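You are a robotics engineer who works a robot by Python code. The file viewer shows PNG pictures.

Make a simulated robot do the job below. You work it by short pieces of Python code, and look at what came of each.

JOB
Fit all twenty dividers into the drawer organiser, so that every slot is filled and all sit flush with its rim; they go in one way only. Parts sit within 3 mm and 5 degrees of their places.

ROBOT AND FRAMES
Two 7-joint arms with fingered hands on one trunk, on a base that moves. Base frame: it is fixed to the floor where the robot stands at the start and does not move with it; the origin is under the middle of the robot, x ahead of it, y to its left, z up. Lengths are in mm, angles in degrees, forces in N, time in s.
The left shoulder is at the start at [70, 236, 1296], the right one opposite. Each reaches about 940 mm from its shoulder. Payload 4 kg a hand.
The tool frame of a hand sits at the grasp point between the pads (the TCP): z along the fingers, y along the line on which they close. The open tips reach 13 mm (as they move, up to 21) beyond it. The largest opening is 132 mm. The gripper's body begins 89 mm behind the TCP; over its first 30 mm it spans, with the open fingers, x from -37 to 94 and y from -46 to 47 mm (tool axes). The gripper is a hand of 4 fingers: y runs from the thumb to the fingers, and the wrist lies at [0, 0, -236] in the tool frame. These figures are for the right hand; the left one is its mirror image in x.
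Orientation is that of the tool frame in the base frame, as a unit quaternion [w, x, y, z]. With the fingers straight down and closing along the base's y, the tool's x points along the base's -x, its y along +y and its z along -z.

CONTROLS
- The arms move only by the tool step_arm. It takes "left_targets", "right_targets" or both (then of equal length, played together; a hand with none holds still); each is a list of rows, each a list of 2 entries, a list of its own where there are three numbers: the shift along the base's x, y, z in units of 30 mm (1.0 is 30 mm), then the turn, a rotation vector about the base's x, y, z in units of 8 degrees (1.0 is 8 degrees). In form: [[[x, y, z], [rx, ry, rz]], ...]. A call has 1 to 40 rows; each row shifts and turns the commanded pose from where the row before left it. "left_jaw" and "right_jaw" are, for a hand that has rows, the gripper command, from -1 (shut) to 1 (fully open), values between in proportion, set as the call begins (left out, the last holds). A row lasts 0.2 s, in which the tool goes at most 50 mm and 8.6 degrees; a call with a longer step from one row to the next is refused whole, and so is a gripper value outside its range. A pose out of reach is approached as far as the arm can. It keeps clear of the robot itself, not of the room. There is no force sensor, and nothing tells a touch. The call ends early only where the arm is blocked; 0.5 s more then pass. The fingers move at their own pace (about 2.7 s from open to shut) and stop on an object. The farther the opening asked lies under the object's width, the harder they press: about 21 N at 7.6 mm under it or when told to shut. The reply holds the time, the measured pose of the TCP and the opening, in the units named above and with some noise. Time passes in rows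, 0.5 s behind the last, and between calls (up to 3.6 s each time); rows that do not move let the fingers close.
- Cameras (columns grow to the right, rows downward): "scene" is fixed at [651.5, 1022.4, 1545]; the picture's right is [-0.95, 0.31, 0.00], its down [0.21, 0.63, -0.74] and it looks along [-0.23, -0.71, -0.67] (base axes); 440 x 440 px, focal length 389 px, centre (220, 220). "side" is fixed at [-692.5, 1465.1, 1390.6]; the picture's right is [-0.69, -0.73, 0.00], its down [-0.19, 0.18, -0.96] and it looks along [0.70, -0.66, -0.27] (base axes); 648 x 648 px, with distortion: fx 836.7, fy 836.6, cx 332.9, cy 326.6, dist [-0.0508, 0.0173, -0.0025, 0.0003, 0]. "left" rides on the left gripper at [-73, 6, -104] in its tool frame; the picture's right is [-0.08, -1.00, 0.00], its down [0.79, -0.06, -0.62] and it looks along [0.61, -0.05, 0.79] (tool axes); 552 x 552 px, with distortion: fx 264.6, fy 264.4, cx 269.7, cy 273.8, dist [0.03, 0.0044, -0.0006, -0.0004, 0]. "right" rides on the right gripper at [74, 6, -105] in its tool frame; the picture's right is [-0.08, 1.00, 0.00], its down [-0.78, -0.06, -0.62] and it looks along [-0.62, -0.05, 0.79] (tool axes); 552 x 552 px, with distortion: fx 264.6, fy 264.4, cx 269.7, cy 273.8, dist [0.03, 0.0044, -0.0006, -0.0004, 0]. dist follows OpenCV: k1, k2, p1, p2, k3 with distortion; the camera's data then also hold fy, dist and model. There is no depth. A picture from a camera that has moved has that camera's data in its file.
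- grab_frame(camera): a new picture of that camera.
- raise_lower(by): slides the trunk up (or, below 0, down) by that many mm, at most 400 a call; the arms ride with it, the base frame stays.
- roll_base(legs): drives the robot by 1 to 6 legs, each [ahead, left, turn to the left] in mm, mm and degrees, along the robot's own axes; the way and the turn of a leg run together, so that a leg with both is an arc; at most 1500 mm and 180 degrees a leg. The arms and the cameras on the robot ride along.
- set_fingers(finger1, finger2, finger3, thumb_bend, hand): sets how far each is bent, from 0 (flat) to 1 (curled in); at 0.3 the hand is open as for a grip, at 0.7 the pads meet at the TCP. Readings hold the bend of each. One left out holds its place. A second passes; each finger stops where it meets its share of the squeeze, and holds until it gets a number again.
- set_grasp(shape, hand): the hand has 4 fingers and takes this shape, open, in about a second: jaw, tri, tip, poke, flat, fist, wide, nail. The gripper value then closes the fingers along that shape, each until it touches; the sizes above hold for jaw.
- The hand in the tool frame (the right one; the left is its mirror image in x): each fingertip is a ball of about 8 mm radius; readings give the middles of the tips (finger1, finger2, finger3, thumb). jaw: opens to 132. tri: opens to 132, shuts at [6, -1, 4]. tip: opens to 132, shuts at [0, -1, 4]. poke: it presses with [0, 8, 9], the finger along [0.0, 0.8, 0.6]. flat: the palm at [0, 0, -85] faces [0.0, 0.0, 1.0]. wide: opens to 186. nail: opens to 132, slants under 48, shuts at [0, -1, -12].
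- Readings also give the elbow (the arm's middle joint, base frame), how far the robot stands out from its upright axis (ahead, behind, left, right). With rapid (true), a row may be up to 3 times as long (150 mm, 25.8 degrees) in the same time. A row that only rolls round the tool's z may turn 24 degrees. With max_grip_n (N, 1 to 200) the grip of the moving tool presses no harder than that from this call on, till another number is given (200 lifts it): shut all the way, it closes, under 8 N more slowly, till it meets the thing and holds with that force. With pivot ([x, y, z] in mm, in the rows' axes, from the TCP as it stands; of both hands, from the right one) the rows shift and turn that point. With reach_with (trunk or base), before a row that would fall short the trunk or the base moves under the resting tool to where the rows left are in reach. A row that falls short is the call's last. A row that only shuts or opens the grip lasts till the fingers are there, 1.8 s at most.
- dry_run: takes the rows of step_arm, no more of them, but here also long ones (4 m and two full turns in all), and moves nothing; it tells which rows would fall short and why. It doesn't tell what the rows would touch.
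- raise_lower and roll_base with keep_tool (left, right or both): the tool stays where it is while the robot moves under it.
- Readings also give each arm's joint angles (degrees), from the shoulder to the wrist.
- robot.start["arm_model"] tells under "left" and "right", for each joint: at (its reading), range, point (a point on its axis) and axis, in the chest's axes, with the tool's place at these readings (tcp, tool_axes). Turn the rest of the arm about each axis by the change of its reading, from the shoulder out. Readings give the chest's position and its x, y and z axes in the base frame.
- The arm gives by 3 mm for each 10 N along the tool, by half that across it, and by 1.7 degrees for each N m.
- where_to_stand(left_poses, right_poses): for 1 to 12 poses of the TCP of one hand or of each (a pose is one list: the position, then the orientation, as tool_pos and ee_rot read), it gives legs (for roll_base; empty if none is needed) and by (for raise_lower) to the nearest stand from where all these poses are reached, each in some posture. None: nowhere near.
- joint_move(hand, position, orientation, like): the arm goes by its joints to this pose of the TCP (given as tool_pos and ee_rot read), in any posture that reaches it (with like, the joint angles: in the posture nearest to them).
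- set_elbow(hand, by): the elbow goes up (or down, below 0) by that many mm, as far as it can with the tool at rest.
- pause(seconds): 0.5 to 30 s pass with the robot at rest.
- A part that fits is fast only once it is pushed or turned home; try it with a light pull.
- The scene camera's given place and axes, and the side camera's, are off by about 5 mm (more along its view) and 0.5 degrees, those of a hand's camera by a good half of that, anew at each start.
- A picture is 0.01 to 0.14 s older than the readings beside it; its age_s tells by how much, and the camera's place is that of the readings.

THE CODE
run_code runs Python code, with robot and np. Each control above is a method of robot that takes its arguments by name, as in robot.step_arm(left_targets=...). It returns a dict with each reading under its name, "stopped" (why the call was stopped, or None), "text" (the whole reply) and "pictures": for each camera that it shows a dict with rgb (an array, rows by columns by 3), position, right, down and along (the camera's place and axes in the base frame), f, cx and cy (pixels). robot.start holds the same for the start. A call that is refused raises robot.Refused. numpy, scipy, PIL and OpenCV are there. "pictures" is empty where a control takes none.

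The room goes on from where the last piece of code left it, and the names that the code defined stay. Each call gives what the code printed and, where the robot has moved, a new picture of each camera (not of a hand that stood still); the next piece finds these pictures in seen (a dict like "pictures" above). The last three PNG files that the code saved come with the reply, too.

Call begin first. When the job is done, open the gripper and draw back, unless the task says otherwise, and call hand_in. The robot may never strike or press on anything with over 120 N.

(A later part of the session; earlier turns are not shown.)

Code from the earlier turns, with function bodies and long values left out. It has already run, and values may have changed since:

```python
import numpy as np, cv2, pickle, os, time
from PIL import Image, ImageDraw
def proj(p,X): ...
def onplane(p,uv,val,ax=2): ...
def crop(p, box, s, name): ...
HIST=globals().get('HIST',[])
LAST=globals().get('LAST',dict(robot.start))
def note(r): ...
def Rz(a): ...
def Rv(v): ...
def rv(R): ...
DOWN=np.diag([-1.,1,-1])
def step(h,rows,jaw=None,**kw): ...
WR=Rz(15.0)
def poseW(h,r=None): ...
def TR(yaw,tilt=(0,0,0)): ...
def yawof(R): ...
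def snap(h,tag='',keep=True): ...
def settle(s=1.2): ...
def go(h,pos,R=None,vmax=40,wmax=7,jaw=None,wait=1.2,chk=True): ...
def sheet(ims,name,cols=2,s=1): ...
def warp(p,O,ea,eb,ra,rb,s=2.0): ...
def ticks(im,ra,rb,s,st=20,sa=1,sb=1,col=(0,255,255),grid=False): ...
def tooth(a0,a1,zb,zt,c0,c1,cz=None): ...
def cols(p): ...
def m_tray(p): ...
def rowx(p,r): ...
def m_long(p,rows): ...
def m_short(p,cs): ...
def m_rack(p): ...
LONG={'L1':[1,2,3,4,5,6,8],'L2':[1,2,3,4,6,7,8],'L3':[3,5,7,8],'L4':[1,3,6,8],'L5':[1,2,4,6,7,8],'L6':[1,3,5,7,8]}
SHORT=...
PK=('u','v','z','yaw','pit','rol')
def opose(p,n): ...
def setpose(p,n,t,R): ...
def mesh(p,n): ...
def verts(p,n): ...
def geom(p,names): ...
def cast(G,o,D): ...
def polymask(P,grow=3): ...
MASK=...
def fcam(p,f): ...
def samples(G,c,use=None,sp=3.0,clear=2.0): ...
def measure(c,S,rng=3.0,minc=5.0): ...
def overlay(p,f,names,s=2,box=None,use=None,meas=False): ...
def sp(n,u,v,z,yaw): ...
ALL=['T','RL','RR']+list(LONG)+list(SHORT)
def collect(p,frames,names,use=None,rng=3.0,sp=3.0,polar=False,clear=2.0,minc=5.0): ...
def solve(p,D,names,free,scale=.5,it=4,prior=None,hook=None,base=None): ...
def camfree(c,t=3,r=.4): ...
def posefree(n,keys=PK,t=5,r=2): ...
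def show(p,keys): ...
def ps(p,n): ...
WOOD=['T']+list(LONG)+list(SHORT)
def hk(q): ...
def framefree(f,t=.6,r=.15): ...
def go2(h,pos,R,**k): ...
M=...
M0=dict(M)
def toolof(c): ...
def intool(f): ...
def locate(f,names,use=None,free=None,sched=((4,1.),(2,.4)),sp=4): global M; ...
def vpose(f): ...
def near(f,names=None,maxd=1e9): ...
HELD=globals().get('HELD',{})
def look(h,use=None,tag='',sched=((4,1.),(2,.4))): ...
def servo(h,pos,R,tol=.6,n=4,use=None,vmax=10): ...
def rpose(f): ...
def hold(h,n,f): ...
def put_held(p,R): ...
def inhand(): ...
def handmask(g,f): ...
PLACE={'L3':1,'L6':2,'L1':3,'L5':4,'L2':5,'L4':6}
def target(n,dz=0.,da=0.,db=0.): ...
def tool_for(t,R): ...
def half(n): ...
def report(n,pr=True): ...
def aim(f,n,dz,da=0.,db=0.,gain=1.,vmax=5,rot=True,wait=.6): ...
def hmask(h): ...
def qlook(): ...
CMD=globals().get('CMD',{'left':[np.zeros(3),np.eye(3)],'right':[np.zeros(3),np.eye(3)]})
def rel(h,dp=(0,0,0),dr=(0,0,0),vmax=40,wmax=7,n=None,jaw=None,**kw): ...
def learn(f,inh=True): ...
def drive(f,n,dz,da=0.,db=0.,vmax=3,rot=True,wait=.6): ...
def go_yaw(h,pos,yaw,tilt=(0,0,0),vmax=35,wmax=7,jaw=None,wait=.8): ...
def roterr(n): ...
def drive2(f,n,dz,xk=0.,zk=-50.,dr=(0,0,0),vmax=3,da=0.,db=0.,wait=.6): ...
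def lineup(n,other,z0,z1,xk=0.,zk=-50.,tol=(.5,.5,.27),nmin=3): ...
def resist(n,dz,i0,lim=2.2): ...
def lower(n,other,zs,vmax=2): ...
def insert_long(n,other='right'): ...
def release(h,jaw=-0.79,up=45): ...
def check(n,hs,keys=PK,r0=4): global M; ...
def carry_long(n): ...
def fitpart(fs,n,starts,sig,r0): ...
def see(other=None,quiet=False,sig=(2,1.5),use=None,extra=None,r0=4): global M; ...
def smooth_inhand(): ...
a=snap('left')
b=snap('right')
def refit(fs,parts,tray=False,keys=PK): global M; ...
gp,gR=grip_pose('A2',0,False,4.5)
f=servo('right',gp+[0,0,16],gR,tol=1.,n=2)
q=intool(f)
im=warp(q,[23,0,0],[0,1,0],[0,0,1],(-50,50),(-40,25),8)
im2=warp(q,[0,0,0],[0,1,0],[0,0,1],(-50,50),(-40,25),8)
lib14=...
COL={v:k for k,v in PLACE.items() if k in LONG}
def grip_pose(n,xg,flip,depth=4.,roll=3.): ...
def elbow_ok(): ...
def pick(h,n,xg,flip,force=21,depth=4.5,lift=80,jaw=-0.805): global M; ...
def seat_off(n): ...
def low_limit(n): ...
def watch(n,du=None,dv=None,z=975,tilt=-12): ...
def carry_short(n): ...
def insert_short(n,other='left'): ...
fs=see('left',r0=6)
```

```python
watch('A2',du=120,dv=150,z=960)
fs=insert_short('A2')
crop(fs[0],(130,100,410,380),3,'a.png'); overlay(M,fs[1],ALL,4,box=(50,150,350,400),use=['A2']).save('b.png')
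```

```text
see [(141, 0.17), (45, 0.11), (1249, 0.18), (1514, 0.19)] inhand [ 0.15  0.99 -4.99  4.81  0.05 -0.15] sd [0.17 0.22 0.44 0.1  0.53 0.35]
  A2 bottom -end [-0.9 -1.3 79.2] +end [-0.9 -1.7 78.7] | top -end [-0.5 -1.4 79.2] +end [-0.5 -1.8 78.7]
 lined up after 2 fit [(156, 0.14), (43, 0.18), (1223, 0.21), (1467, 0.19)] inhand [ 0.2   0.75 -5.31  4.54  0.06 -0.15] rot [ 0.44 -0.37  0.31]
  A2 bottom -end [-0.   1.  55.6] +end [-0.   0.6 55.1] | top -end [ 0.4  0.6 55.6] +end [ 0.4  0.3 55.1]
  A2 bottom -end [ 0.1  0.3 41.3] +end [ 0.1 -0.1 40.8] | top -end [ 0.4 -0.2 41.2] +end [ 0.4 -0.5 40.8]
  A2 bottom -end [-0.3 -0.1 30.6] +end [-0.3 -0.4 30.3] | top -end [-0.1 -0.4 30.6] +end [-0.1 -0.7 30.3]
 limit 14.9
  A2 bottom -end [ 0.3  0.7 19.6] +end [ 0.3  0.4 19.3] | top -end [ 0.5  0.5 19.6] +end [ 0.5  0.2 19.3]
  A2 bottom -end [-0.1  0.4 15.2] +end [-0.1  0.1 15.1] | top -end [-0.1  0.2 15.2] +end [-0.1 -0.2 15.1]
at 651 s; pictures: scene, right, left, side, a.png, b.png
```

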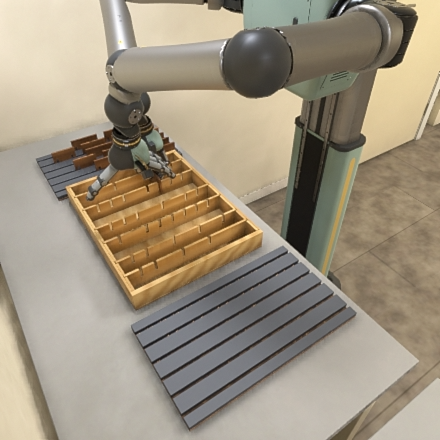

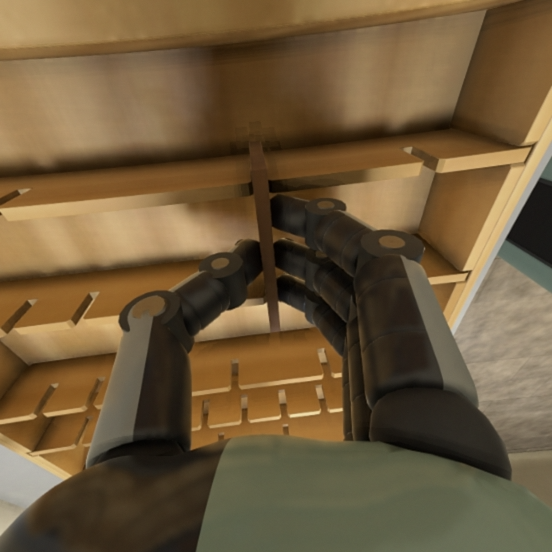

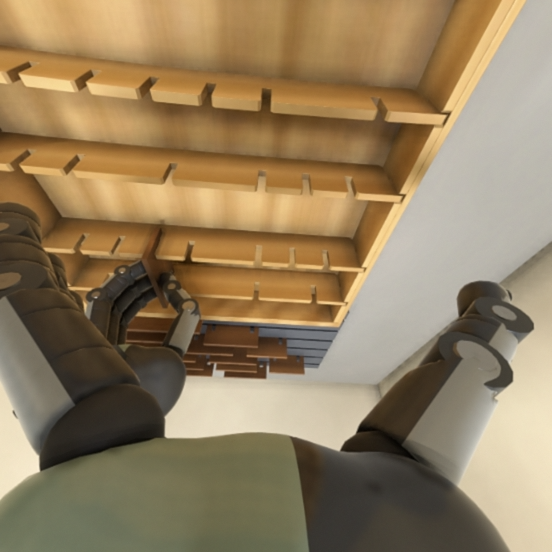

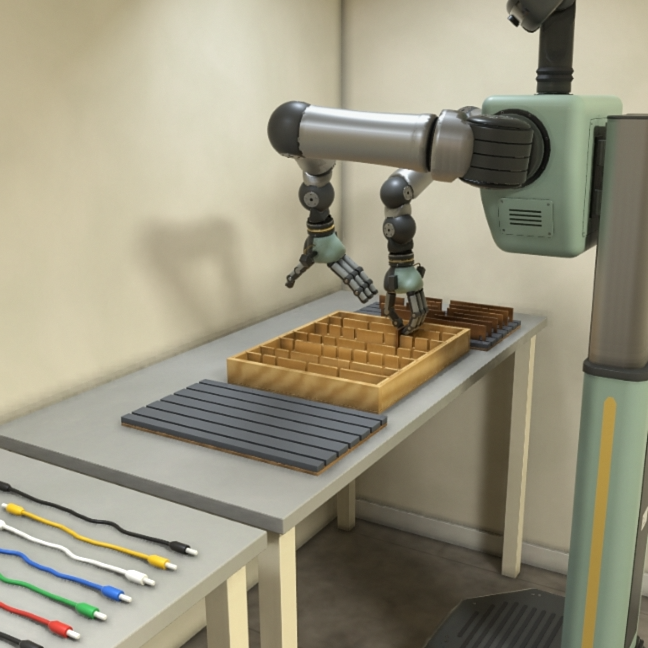

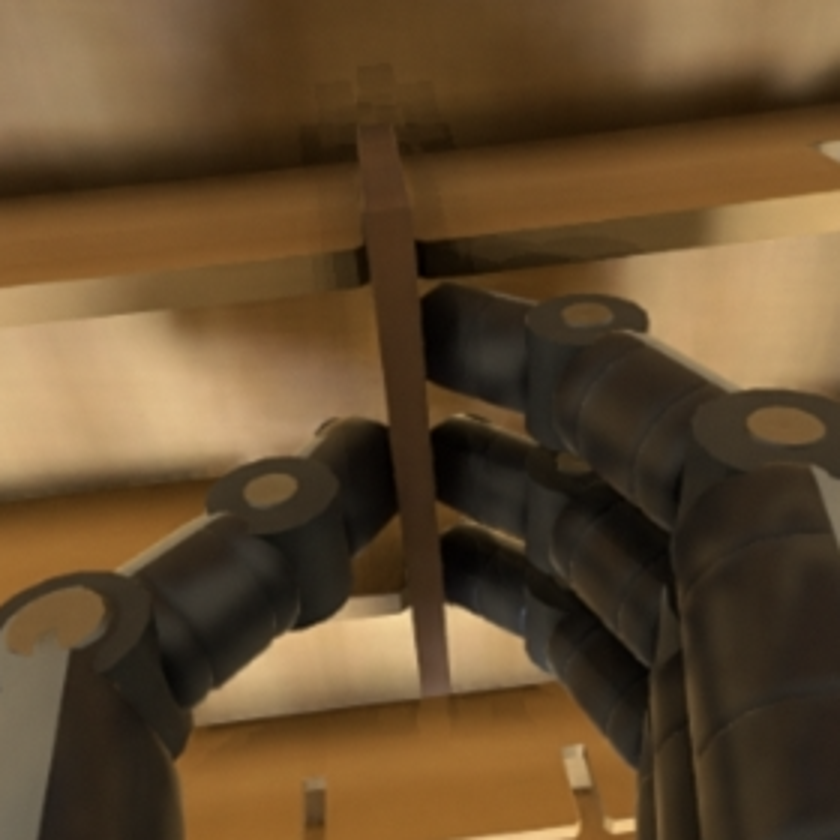

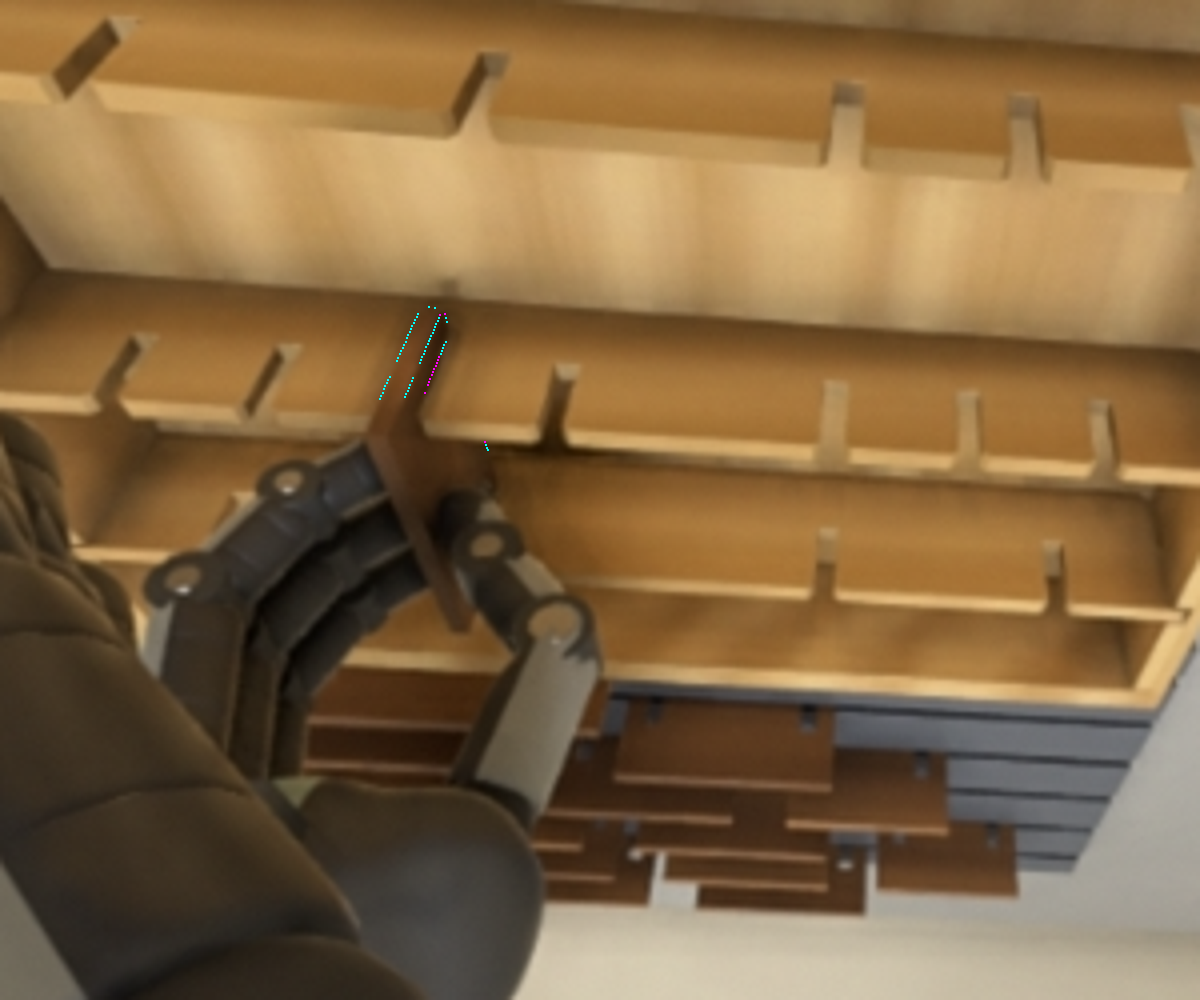

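```python
lib15 = r'''
def check_short(n,hs=('right','left'),zs=None):
    global M
    z0=report(n,False)[:,2].mean(); fs=[]; setpose(M,n,*target(n,0))
    for h in hs:
        f=snap(h,'check '+n); f['mask']=hmask(h)
        if fs: f['mask']=f['mask']|handmask(f,fs[0])
        locate(f,ALL,use=[k for k in WOOD if k!=n]); fs.append(f)
    best=None; fre=posefree(n,PK,1.5,1.2)
    for z in zs or (0,z0/2,z0):
        q=dict(M); setpose(q,n,*target(n,z)); base={k:q[k] for k in fre}
        for rng,sc in((4,1),(2.5,.5),(2,.35)):
            D=collect(q,fs,ALL,use=[n],rng=rng,sp=2.5,clear=1.5); q,i3=solve(q,D,ALL,fre,sc,2,base=base)
        score=sum(float((np.minimum(S['g']/20,1)*np.exp(-.5*(S['r']/.3)**2)).sum()) for S in D)
        print('  from',round(z,1),'->',round(q[n+'.z']-M['T.z'],1),'score',round(score),[(len(S['r']),round(float(np.median(np.abs(S['r']))),2)) for S in D])
        if best is None or score>best[0]: best=(score,q)
    M=best[1]; report(n)
    pickle.dump({k:v for k,v in M.items() if not(k[0]=='f' and k[1].isdigit())},open('M.pkl','wb')); return fs
def around(f,n,s=3,w=280):
    c=proj(fcam(M,f),opose(M,n)[0]-[0,0,15]); x,y=[int(np.clip(v-w/2,0,552-w)) for v in c]
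    return Image.fromarray(f['rgb']).crop((x,y,x+w,y+w)).resize((w*s,w*s),Image.BICUBIC)
'''
open('lib15.py','w').write(lib15); exec(lib15)
release('right',jaw=-.8); fs=check_short('A2'); sheet([around(f,'A2') for f in fs],'a.png')
```

```text
from 0 -> -0.0 score 101 [(102, 0.16), (69, 0.16)]
  from 7.6 -> 7.7 score 81 [(113, 0.23), (70, 0.63)]
  from 15.1 -> 14.1 score 58 [(109, 0.38), (52, 0.48)]
  A2 bottom -end [-0.1 -0.  -0. ] +end [-0.1 -0.1 -0. ] | top -end [-0.1 -0.1 -0. ] +end [-0.1 -0.2 -0. ]
at 656 s; pictures: scene, right, side, a.png
```

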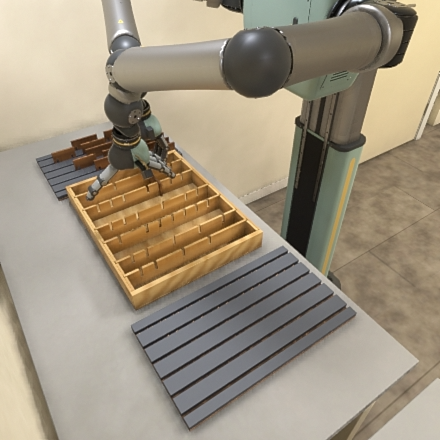

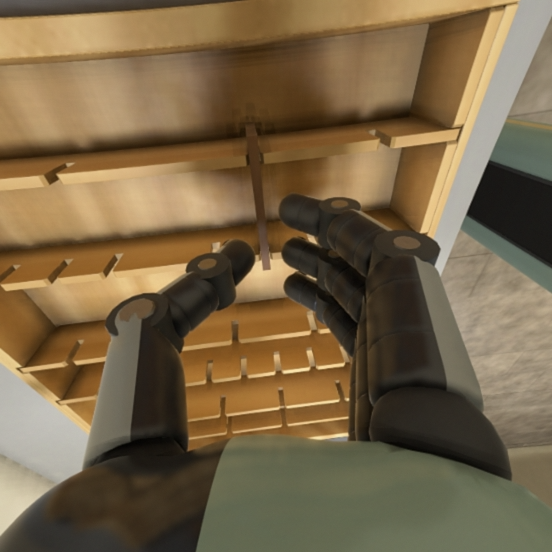

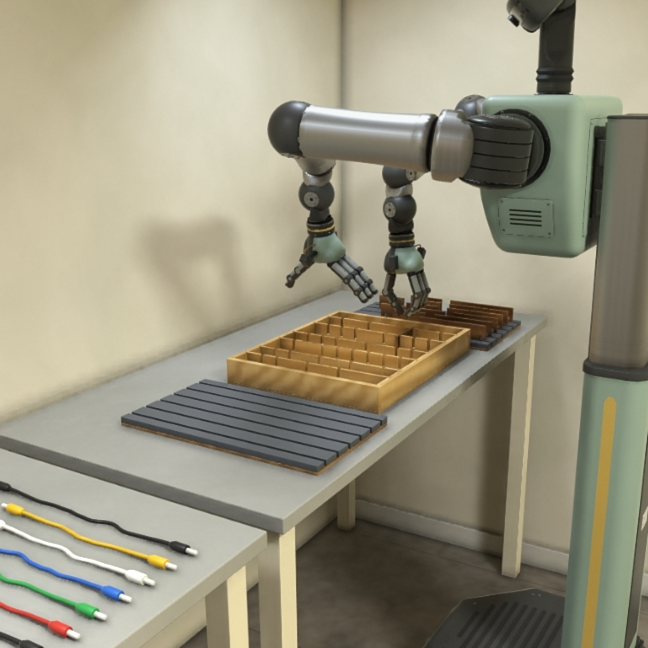

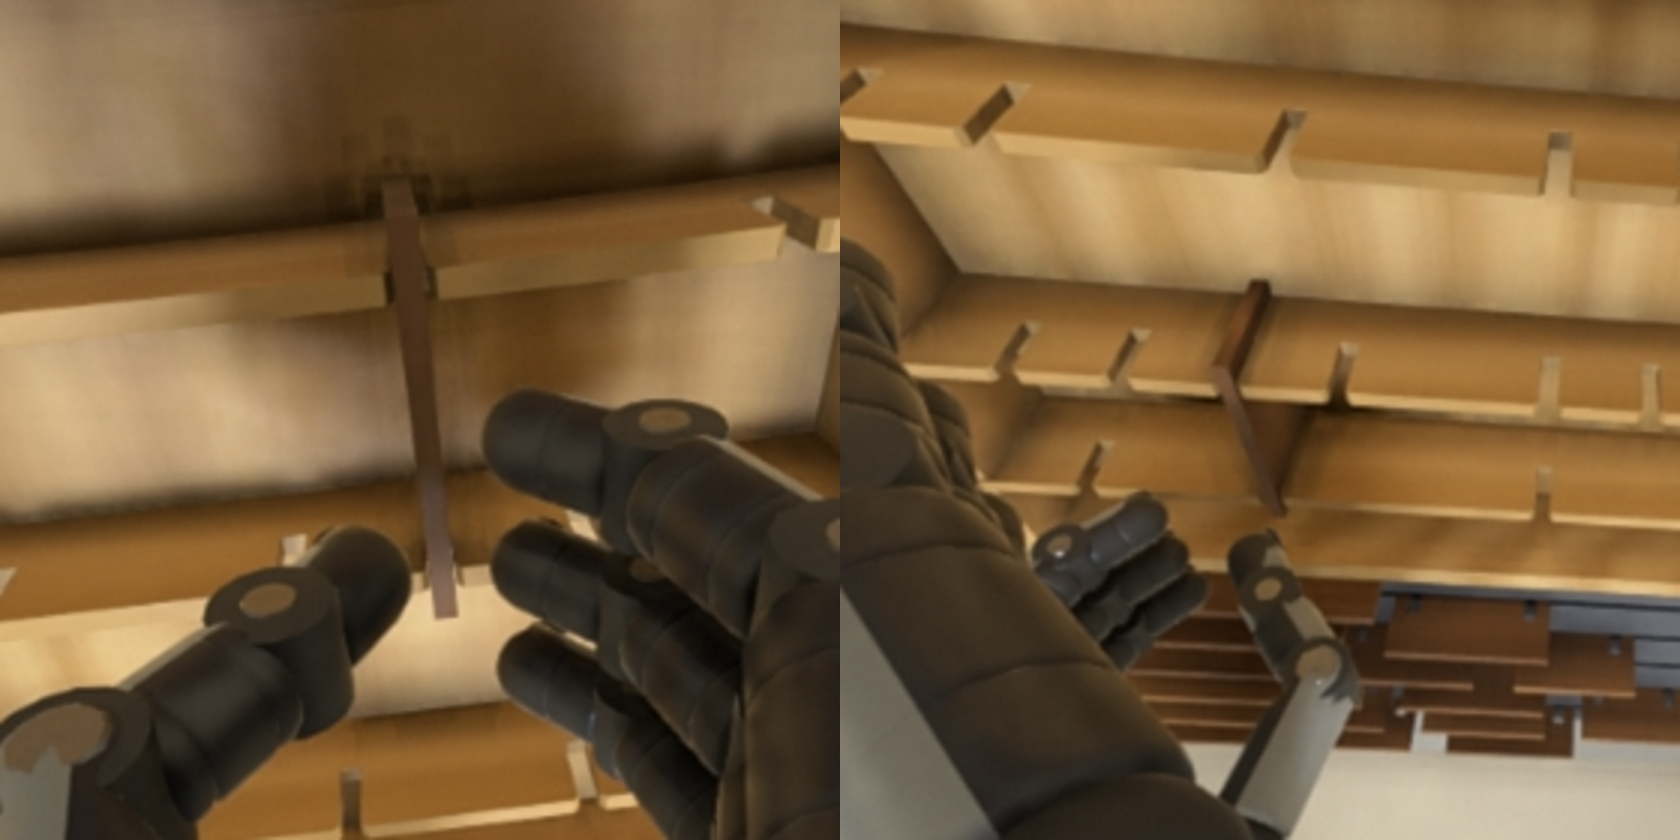

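```python
def do_short(n,xg=0,flip=False,**w):
    p,R=poseW('right')
    if p[2]<925: rel('right',(0,0,930-p[2]),vmax=15)
    watch(n,**w)
    fs=pick('right',n,xg,flip)
    carry_short(n)
    fs=insert_short(n); a=around(fs[0],n,2)
    release('right',jaw=-.8); fs=check_short(n); sheet([a]+[around(f,n,2) for f in fs],'a.png',3)
    if np.abs(report(n,False)).max()>1.5: raise RuntimeError('not seated')
do_short('A1',-20,du=110,dv=190,z=975)
```

```text
at grip [-0.16  0.09 -0.11] [ 0.17 -0.22  0.11] 11.7 fit 1042 0.21
 gripped 0.5 [-20.18   0.19  -4.78   3.07   0.28   0.14]
 see [(249, 0.25), (1185, 0.18)] inhand [-20.26   1.09  -5.54   4.41   0.36  -0.14] sd [0.13 0.08 0.68 0.06 0.3  0.32]
 see [(256, 0.15), (88, 0.19), (1084, 0.21), (1846, 0.14)] inhand [-20.13   1.01  -5.4    4.88   0.16  -0.04] sd [0.1  0.11 0.37 0.05 0.19 0.17]
  A1 bottom -end [ 0.7 -0.3 78.2] +end [ 0.7 -0.4 78.6] | top -end [ 0.6  0.2 78.2] +end [ 0.6  0.  78.6]
 lined up after 2 fit [(256, 0.14), (83, 0.13), (1131, 0.22), (1841, 0.14)] inhand [-20.17   1.    -5.21   4.87   0.14  -0.04] rot [0.26 0.12 0.03]
  A1 bottom -end [ 0.1 -0.4 55.3] +end [ 0.1 -0.5 54.7] | top -end [ 0.3 -0.3 55.3] +end [ 0.3 -0.4 54.7]
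  A1 bottom -end [-1.2 -0.  42.2] +end [-1.2  0.2 41.5] | top -end [-1.   0.  42.2] +end [-1.   0.2 41.5]
  A1 bottom -end [-0.9 -0.3 31.2] +end [-0.9 -0.2 30.7] | top -end [-0.8 -0.3 31.2] +end [-0.8 -0.3 30.7]
 limit 9.0
  A1 bottom -end [-0.4 -0.2 19.3] +end [-0.4 -0.  19.3] | top -end [-0.5 -0.3 19.3] +end [-0.5 -0.2 19.3]
  A1 bottom -end [-0.4 -0.4  8.9] +end [-0.4 -0.2  9.7] | top -end [-0.7 -0.5  8.9] +end [-0.7 -0.4  9.7]
  from 0 -> 0.0 score 136 [(125, 0.14), (103, 0.09)]
  from 4.6 -> 1.9 score 97 [(127, 0.24), (103, 0.49)]
  from 9.3 -> 10.2 score 86 [(136, 0.42), (88, 0.19)]
  A1 bottom -end [-0.3 -0.2 -0.2] +end [-0.3  0.2  0.2] | top -end [-0.5 -0.1 -0.2] +end [-0.5  0.3  0.2]
at 698 s; pictures: scene, right, left, side, a.png
```

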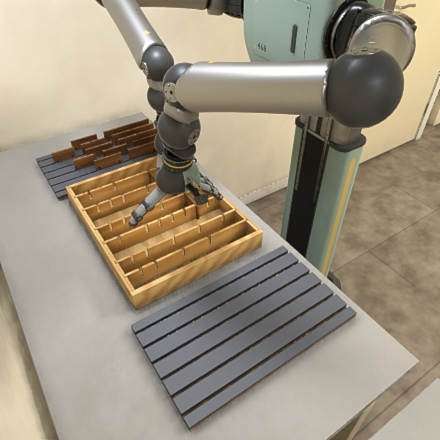

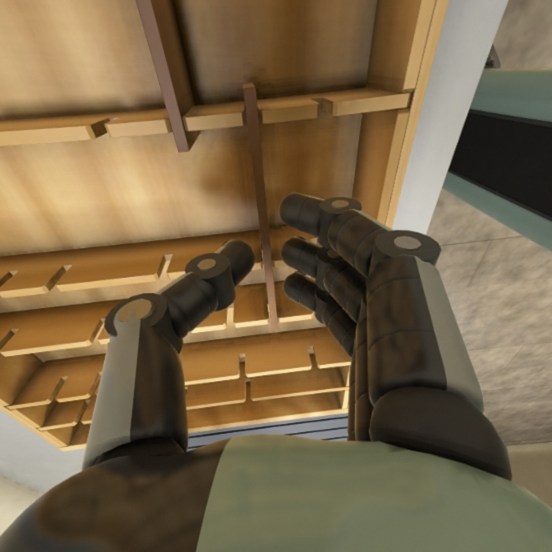

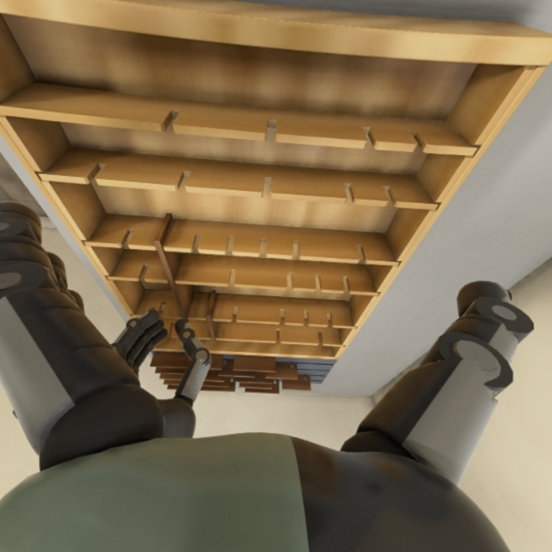

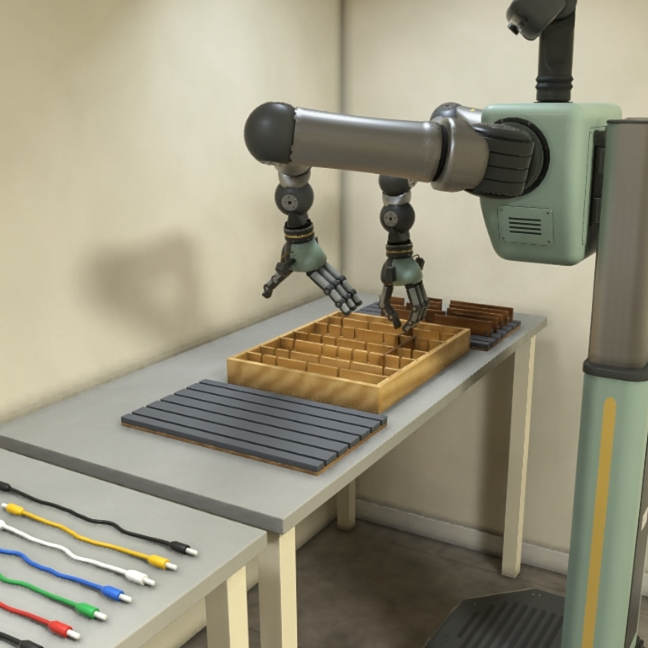

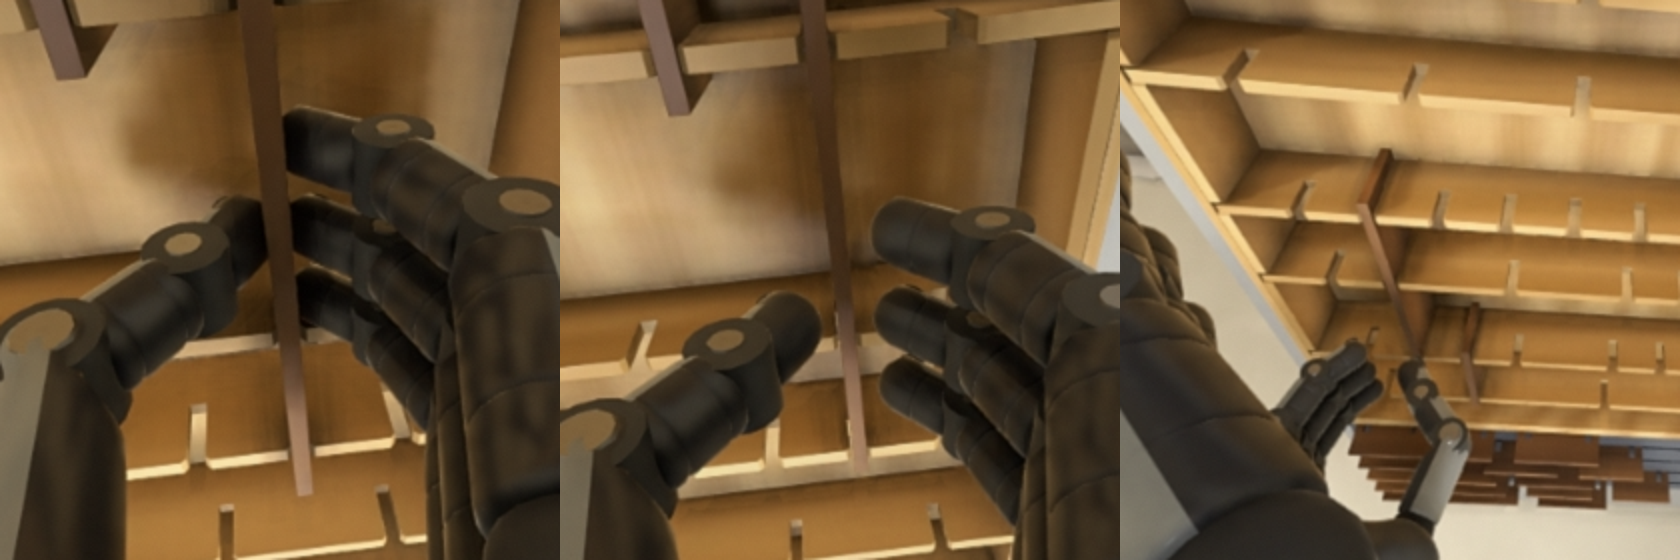

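```python
do_short('B2',0,du=110,dv=160,z=965)
```

```text
at grip [ 0.28  0.   -0.19] [ 0.22 -0.    0.14] 12.5 fit 692 0.18
 gripped 1.1 [ 0.34  0.15 -4.63  2.8   0.04  0.16]
 see [(123, 0.14), (801, 0.16)] inhand [ 0.   -0.01 -4.81  4.26  0.11  0.38] sd [0.24 0.09 0.63 0.13 0.31 0.28]
 see [(61, 0.49), (24, 0.4), (1280, 0.2), (1776, 0.17)] inhand [ 0.41  0.55 -4.55  4.97  1.71 -0.28] sd [0.21 1.16 1.77 0.29 1.31 0.45]
Traceback (most recent call last):
  File "code56", line 2, in <module>
    do_short('B2',0,du=110,dv=160,z=965)
    ~~~~~~~~^^^^^^^^^^^^^^^^^^^^^^^^^^^^
  File "code55", line 8, in do_short
    fs=insert_short(n); a=around(fs[0],n,2)
RuntimeError: poor fit [(61, 0.49), (24, 0.4), (1280, 0.2), (1776, 0.17)]
at 724 s; pictures: scene, right, left, side
```

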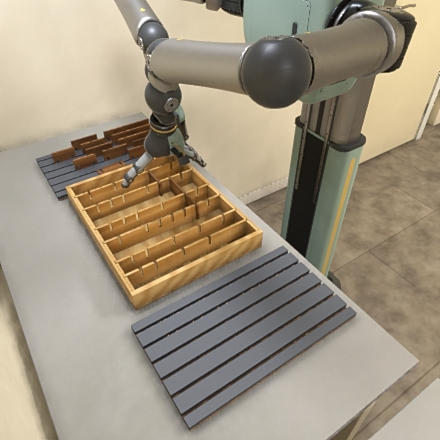

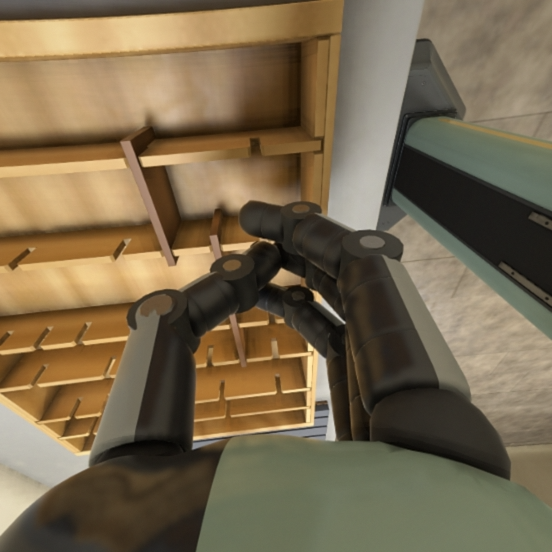

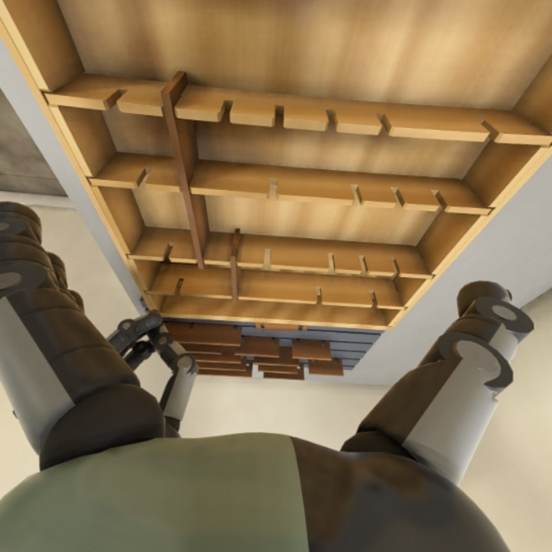

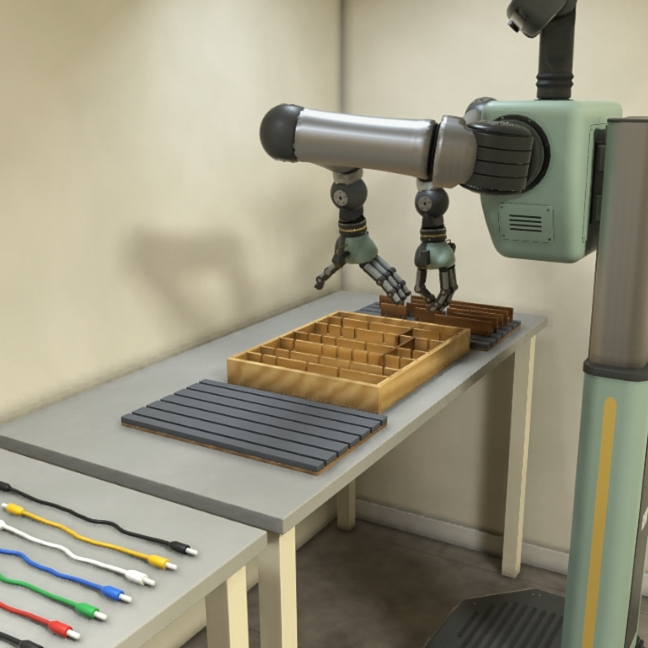

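```python
for h in HIST[-14:]: print(h['clock'],WR.T@np.array(h['right_tool_pos']),h['right_grip_width'],h['right_fingertips'])
HELD.clear()
go('right',[620,-250,960],TR(1),jaw=1); rel('right',n=10); settle(.5)
f=snap('right'); f['mask']=MASK['right_open']
crop(f,(100,50,450,400),3,'a.png')
```

```text
708.1 [ 623.23 -280.15  869.1 ] 12.5 [[22.8, 14.6, 4.8], [0.5, 13.9, 6.1], [-23.6, 14.2, 5.4], [0.2, -15.5, 4.9]]
708.7 [ 624.92 -280.4   863.7 ] 12.5 [[22.8, 14.6, 4.8], [0.5, 13.9, 6.1], [-23.6, 14.2, 5.4], [0.2, -15.5, 4.9]]
709.2 [ 624.9  -280.08  863.9 ] 12.5 [[22.8, 14.6, 4.8], [0.5, 13.9, 6.1], [-23.6, 14.2, 5.4], [0.2, -15.5, 4.9]]
710.4 [ 624.58 -280.51  849.2 ] 12.5 [[22.8, 14.6, 4.8], [0.5, 13.9, 6.1], [-23.6, 14.2, 5.4], [0.2, -15.5, 4.9]]
710.9 [ 624.73 -280.34  849.3 ] 12.5 [[22.8, 14.6, 4.8], [0.5, 13.9, 6.1], [-23.6, 14.2, 5.4], [0.2, -15.5, 4.9]]
712.6 [ 624.75 -280.25  849.3 ] 1.1 [[22.6, 8.1, 5.5], [-0.1, 7.6, 6.4], [-24.2, 7.2, 4.5], [0.6, -9.8, 2.9]]
713.2 [ 624.75 -280.25  849.4 ] 1.1 [[22.6, 8.1, 5.5], [-0.1, 7.6, 6.4], [-24.2, 7.2, 4.5], [0.6, -9.8, 2.9]]
714.3 [ 624.74 -279.93  858.5 ] 1.1 [[22.6, 8.1, 5.5], [-0.1, 7.6, 6.4], [-24.2, 7.2, 4.5], [0.6, -9.8, 2.9]]
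715.4 [ 624.29 -281.99  872.2 ] 1.1 [[22.6, 8.1, 5.5], [-0.1, 7.6, 6.4], [-24.2, 7.2, 4.5], [0.6, -9.8, 2.9]]
715.9 [ 624.36 -282.11  871.9 ] 1.1 [[22.6, 8.1, 5.5], [-0.1, 7.6, 6.4], [-24.2, 7.2, 4.5], [0.6, -9.8, 2.9]]
717.2 [ 622.75 -280.02  930.7 ] 0.0 [[23.6, -1.4, 0.6], [0.2, 8.0, 5.7], [-22.7, -2.9, 0.5], [-0.1, -3.5, 0.2]]
720.9 [ 470.94 -103.2   936.3 ] 0.0 [[22.7, -4.3, -0.6], [-0.4, 9.8, 6.3], [-23.0, -4.4, 1.1], [0.5, -1.9, -0.5]]
722.4 [ 470.69 -103.35  926.7 ] 0.0 [[22.7, -4.3, -0.6], [-0.4, 9.8, 6.3], [-23.0, -4.4, 1.1], [0.5, -1.9, -0.5]]
723.6 [ 470.59 -103.32  926.7 ] 0.0 [[22.7, -4.3, -0.6], [-0.4, 9.8, 6.3], [-23.0, -4.4, 1.1], [0.5, -1.9, -0.5]]
at 731 s; pictures: scene, right, side, a.png
```

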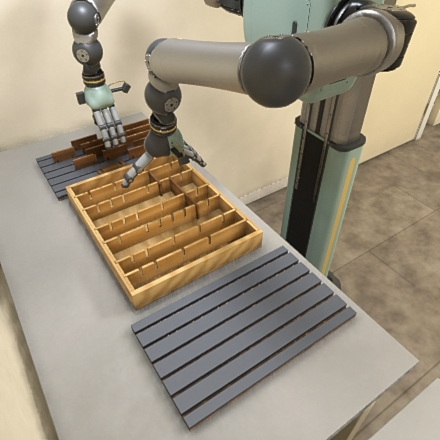

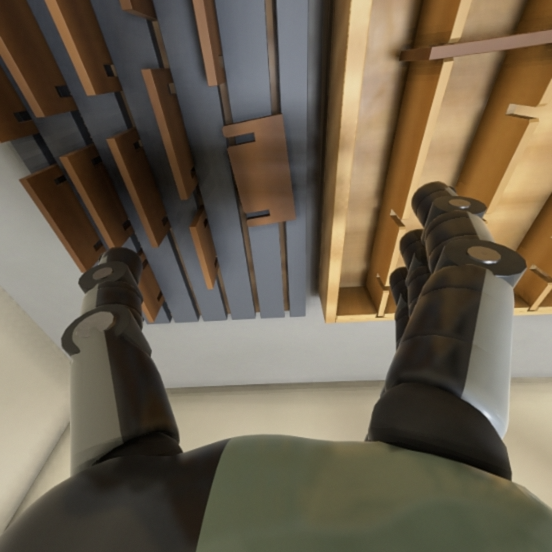

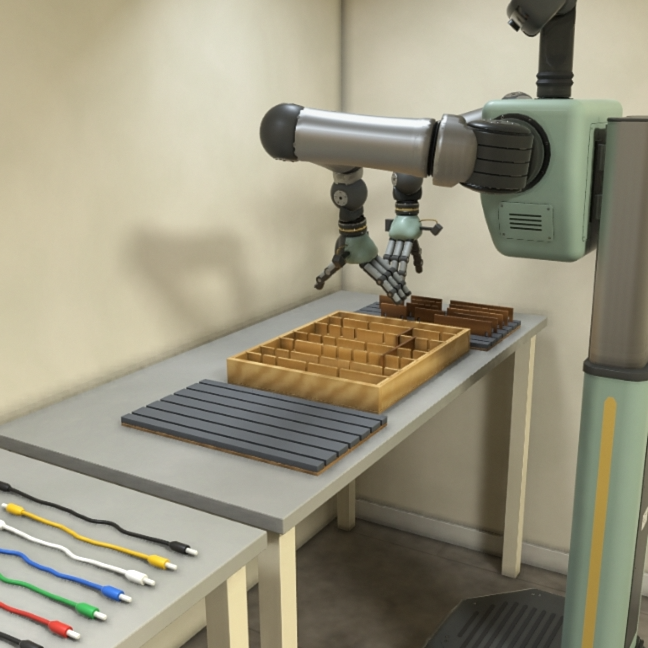

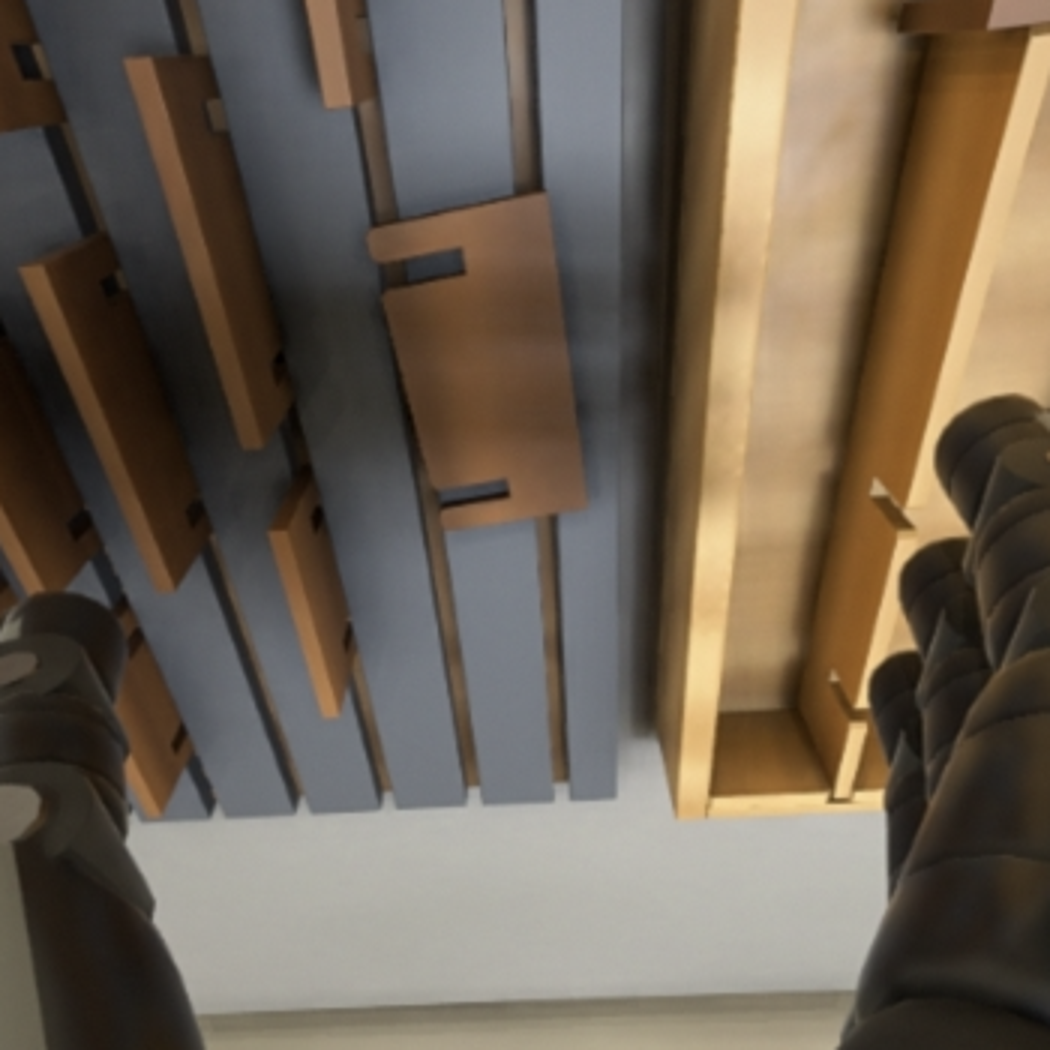

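```python
def fit_loose(n,fs,t,R,sig=(8,8),sched=((10,2.5),(6,1.2),(3,.6),(2,.35)),keys=PK):
    global M
    setpose(M,n,t,R); fre=posefree(n,keys,*sig)
    for rng,sc in sched:
        D=collect(M,fs,ALL,use=[n],rng=rng,sp=2.5,clear=1.5); M,i3=solve(M,D,ALL,fre,sc,3)
    print(i3['n'],i3['med']); ps(M,n)
c=fcam(M,f); a_,b_=onplane(c,[(100+548/3,50+194/3),(100+586/3,50+508/3)],822); print(a_,b_)
ex=(b_-a_)/np.linalg.norm(b_-a_); ez=np.cross([0,0,1],ex); Rf=np.c_[ex,np.cross(ez,ex),ez]
setpose(M,'B2',(a_+b_)/2-[0,0,3],Rf); locate(f,ALL,use=[k for k in WOOD if k!='B2']); fit_loose('B2',[f],(a_+b_)/2-[0,0,3],Rf,sched=((4,1),(2,.4)))
def approach(h,n,xg,flip,depth=4.5,jaw=-0.805,roll=3.):
    gp,gR=grip_pose(n,xg,flip,depth,roll); yaw=(M[n+'.yaw']+45)%180-45+(180 if flip else 0)
    go_yaw(h,gp+[0,0,55],yaw,tilt=Rz(yaw)@np.array([roll,0,0]),jaw=jaw); elbow_ok()
    while LAST[h+'_grip_width']>18: rel(h,n=5)
    off=[]
    for i,z in enumerate((24+depth-4.5,19+depth-4.5,15+depth-4.5)):
        f=look(h); p,R=vpose(f)
        if f['inf']['med']>.35 or f['inf']['n']<150: raise RuntimeError('bad fit %s'%f['inf']['med'])
        if i==1: off=[]
        off.append(p-CMD[h][0]); dr=rv(gR@R.T); dr=dr*(np.abs(dr)>.4)
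        rel(h,gp+[0,0,z]-np.mean(off,0)-CMD[h][0],dr,vmax=10); settle(.5)
    f=look(h); p,R=vpose(f); off.append(p-CMD[h][0])
    if np.abs(p-gp-[0,0,z]).max()>2: raise RuntimeError('not over the part %s'%(p-gp))
    rel(h,gp-np.mean(off,0)-CMD[h][0],vmax=4); settle(.5)
    f=look(h); p,R=vpose(f); print(' at grip',p-gp,rv(R@gR.T),LAST[h+'_grip_width'],'fit',f['inf']['n'],round(f['inf']['med'],2))
    if np.abs(p-gp).max()>2.2: raise RuntimeError('not at the grip pose')
approach('right','C2',0,False)
ims=[]
for F in (5,10,21):
    rel('right',n=10,jaw=-1,max_grip_n=F); settle(.6)
    if not HELD: hold('right','C2',look('right'))
    rel('right',(0,0,3),vmax=2); settle(.5); fs=see(sig=(1,1)); print('F',F,LAST['right_grip_width'],LAST['right_fingertips'])
    for k in range(2):
        for j in range(3): step('right',[[[0,0,6/30],[0,0,0]],[[0,0,-6/30],[0,0,0]]]*2)
        settle(.5); fs=see(sig=(1,1))
    ims.append(Image.fromarray(fs[0]['rgb']).crop((190,170,350,340)).resize((560,595),Image.BICUBIC).point(lambda v:min(255,v*2)))
    rel('right',(0,0,-3),vmax=2)
sheet(ims,'a.png',3)
```

```text
[ 575.68 -235.4   822.  ] [ 666.22 -225.38  822.  ]
103 0.08668029926750086
B2 [ 621.   -231.1   818.53    6.95   -0.93  -89.69]
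 at grip [ 0.3  -0.04 -1.16] [ 0.07 -0.08 -0.08] 13.3 fit 775 0.17
 see [(121, 0.12), (807, 0.15)] inhand [ 0.28  0.41 -5.9   2.21 -0.24 -0.18] sd [0.26 0.07 0.57 0.11 0.35 0.31]
F 5 2.3 [[23.7, 8.0, 4.8], [-0.9, 9.2, 6.3], [-22.8, 9.4, 5.6], [0.3, -10.8, 3.8]]
 see [(121, 0.13), (803, 0.16)] inhand [ 0.3   0.18 -6.02  2.36  0.01  0.4 ] sd [0.3  0.08 0.61 0.12 0.43 0.28]
 see [(127, 0.11), (804, 0.16)] inhand [ 0.31  0.24 -6.06  2.71  0.08  0.43] sd [0.28 0.08 0.59 0.12 0.38 0.28]
 see [(106, 0.13), (816, 0.17)] inhand [ 0.96  0.25 -6.14  2.61  0.21  0.61] sd [0.33 0.09 0.91 0.14 0.5  0.28]
F 10 1.6 [[22.5, 8.5, 5.6], [-0.2, 8.3, 6.6], [-22.0, 7.9, 4.8], [-1.0, -10.6, 3.2]]
 see [(81, 0.2), (831, 0.15)] inhand [ 0.9   0.17 -6.49  1.47  0.67 -0.04] sd [0.34 0.1  0.94 0.16 0.49 0.35]
 see [(125, 0.14), (812, 0.16)] inhand [ 1.    0.36 -6.69  2.13  0.81 -0.05] sd [0.32 0.08 0.85 0.11 0.47 0.27]
 see [(79, 0.1), (812, 0.16)] inhand [ 1.03 -0.03 -6.82  2.42  0.77 -0.1 ] sd [0.33 0.09 0.95 0.15 0.38 0.55]
F 21 1.2 [[22.6, 8.3, 4.8], [-0.4, 8.1, 5.3], [-22.0, 7.9, 4.8], [0.1, -10.2, 2.7]]
 see [(101, 0.11), (817, 0.17)] inhand [ 1.    0.   -6.83  3.32  0.71 -0.03] sd [0.32 0.09 0.93 0.14 0.39 0.29]
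 see [(125, 0.1), (813, 0.16)] inhand [ 0.84  0.08 -7.11  3.18  0.69 -0.45] sd [0.36 0.09 0.68 0.13 0.55 0.26]
at 779 s; pictures: scene, right, side, a.png
```

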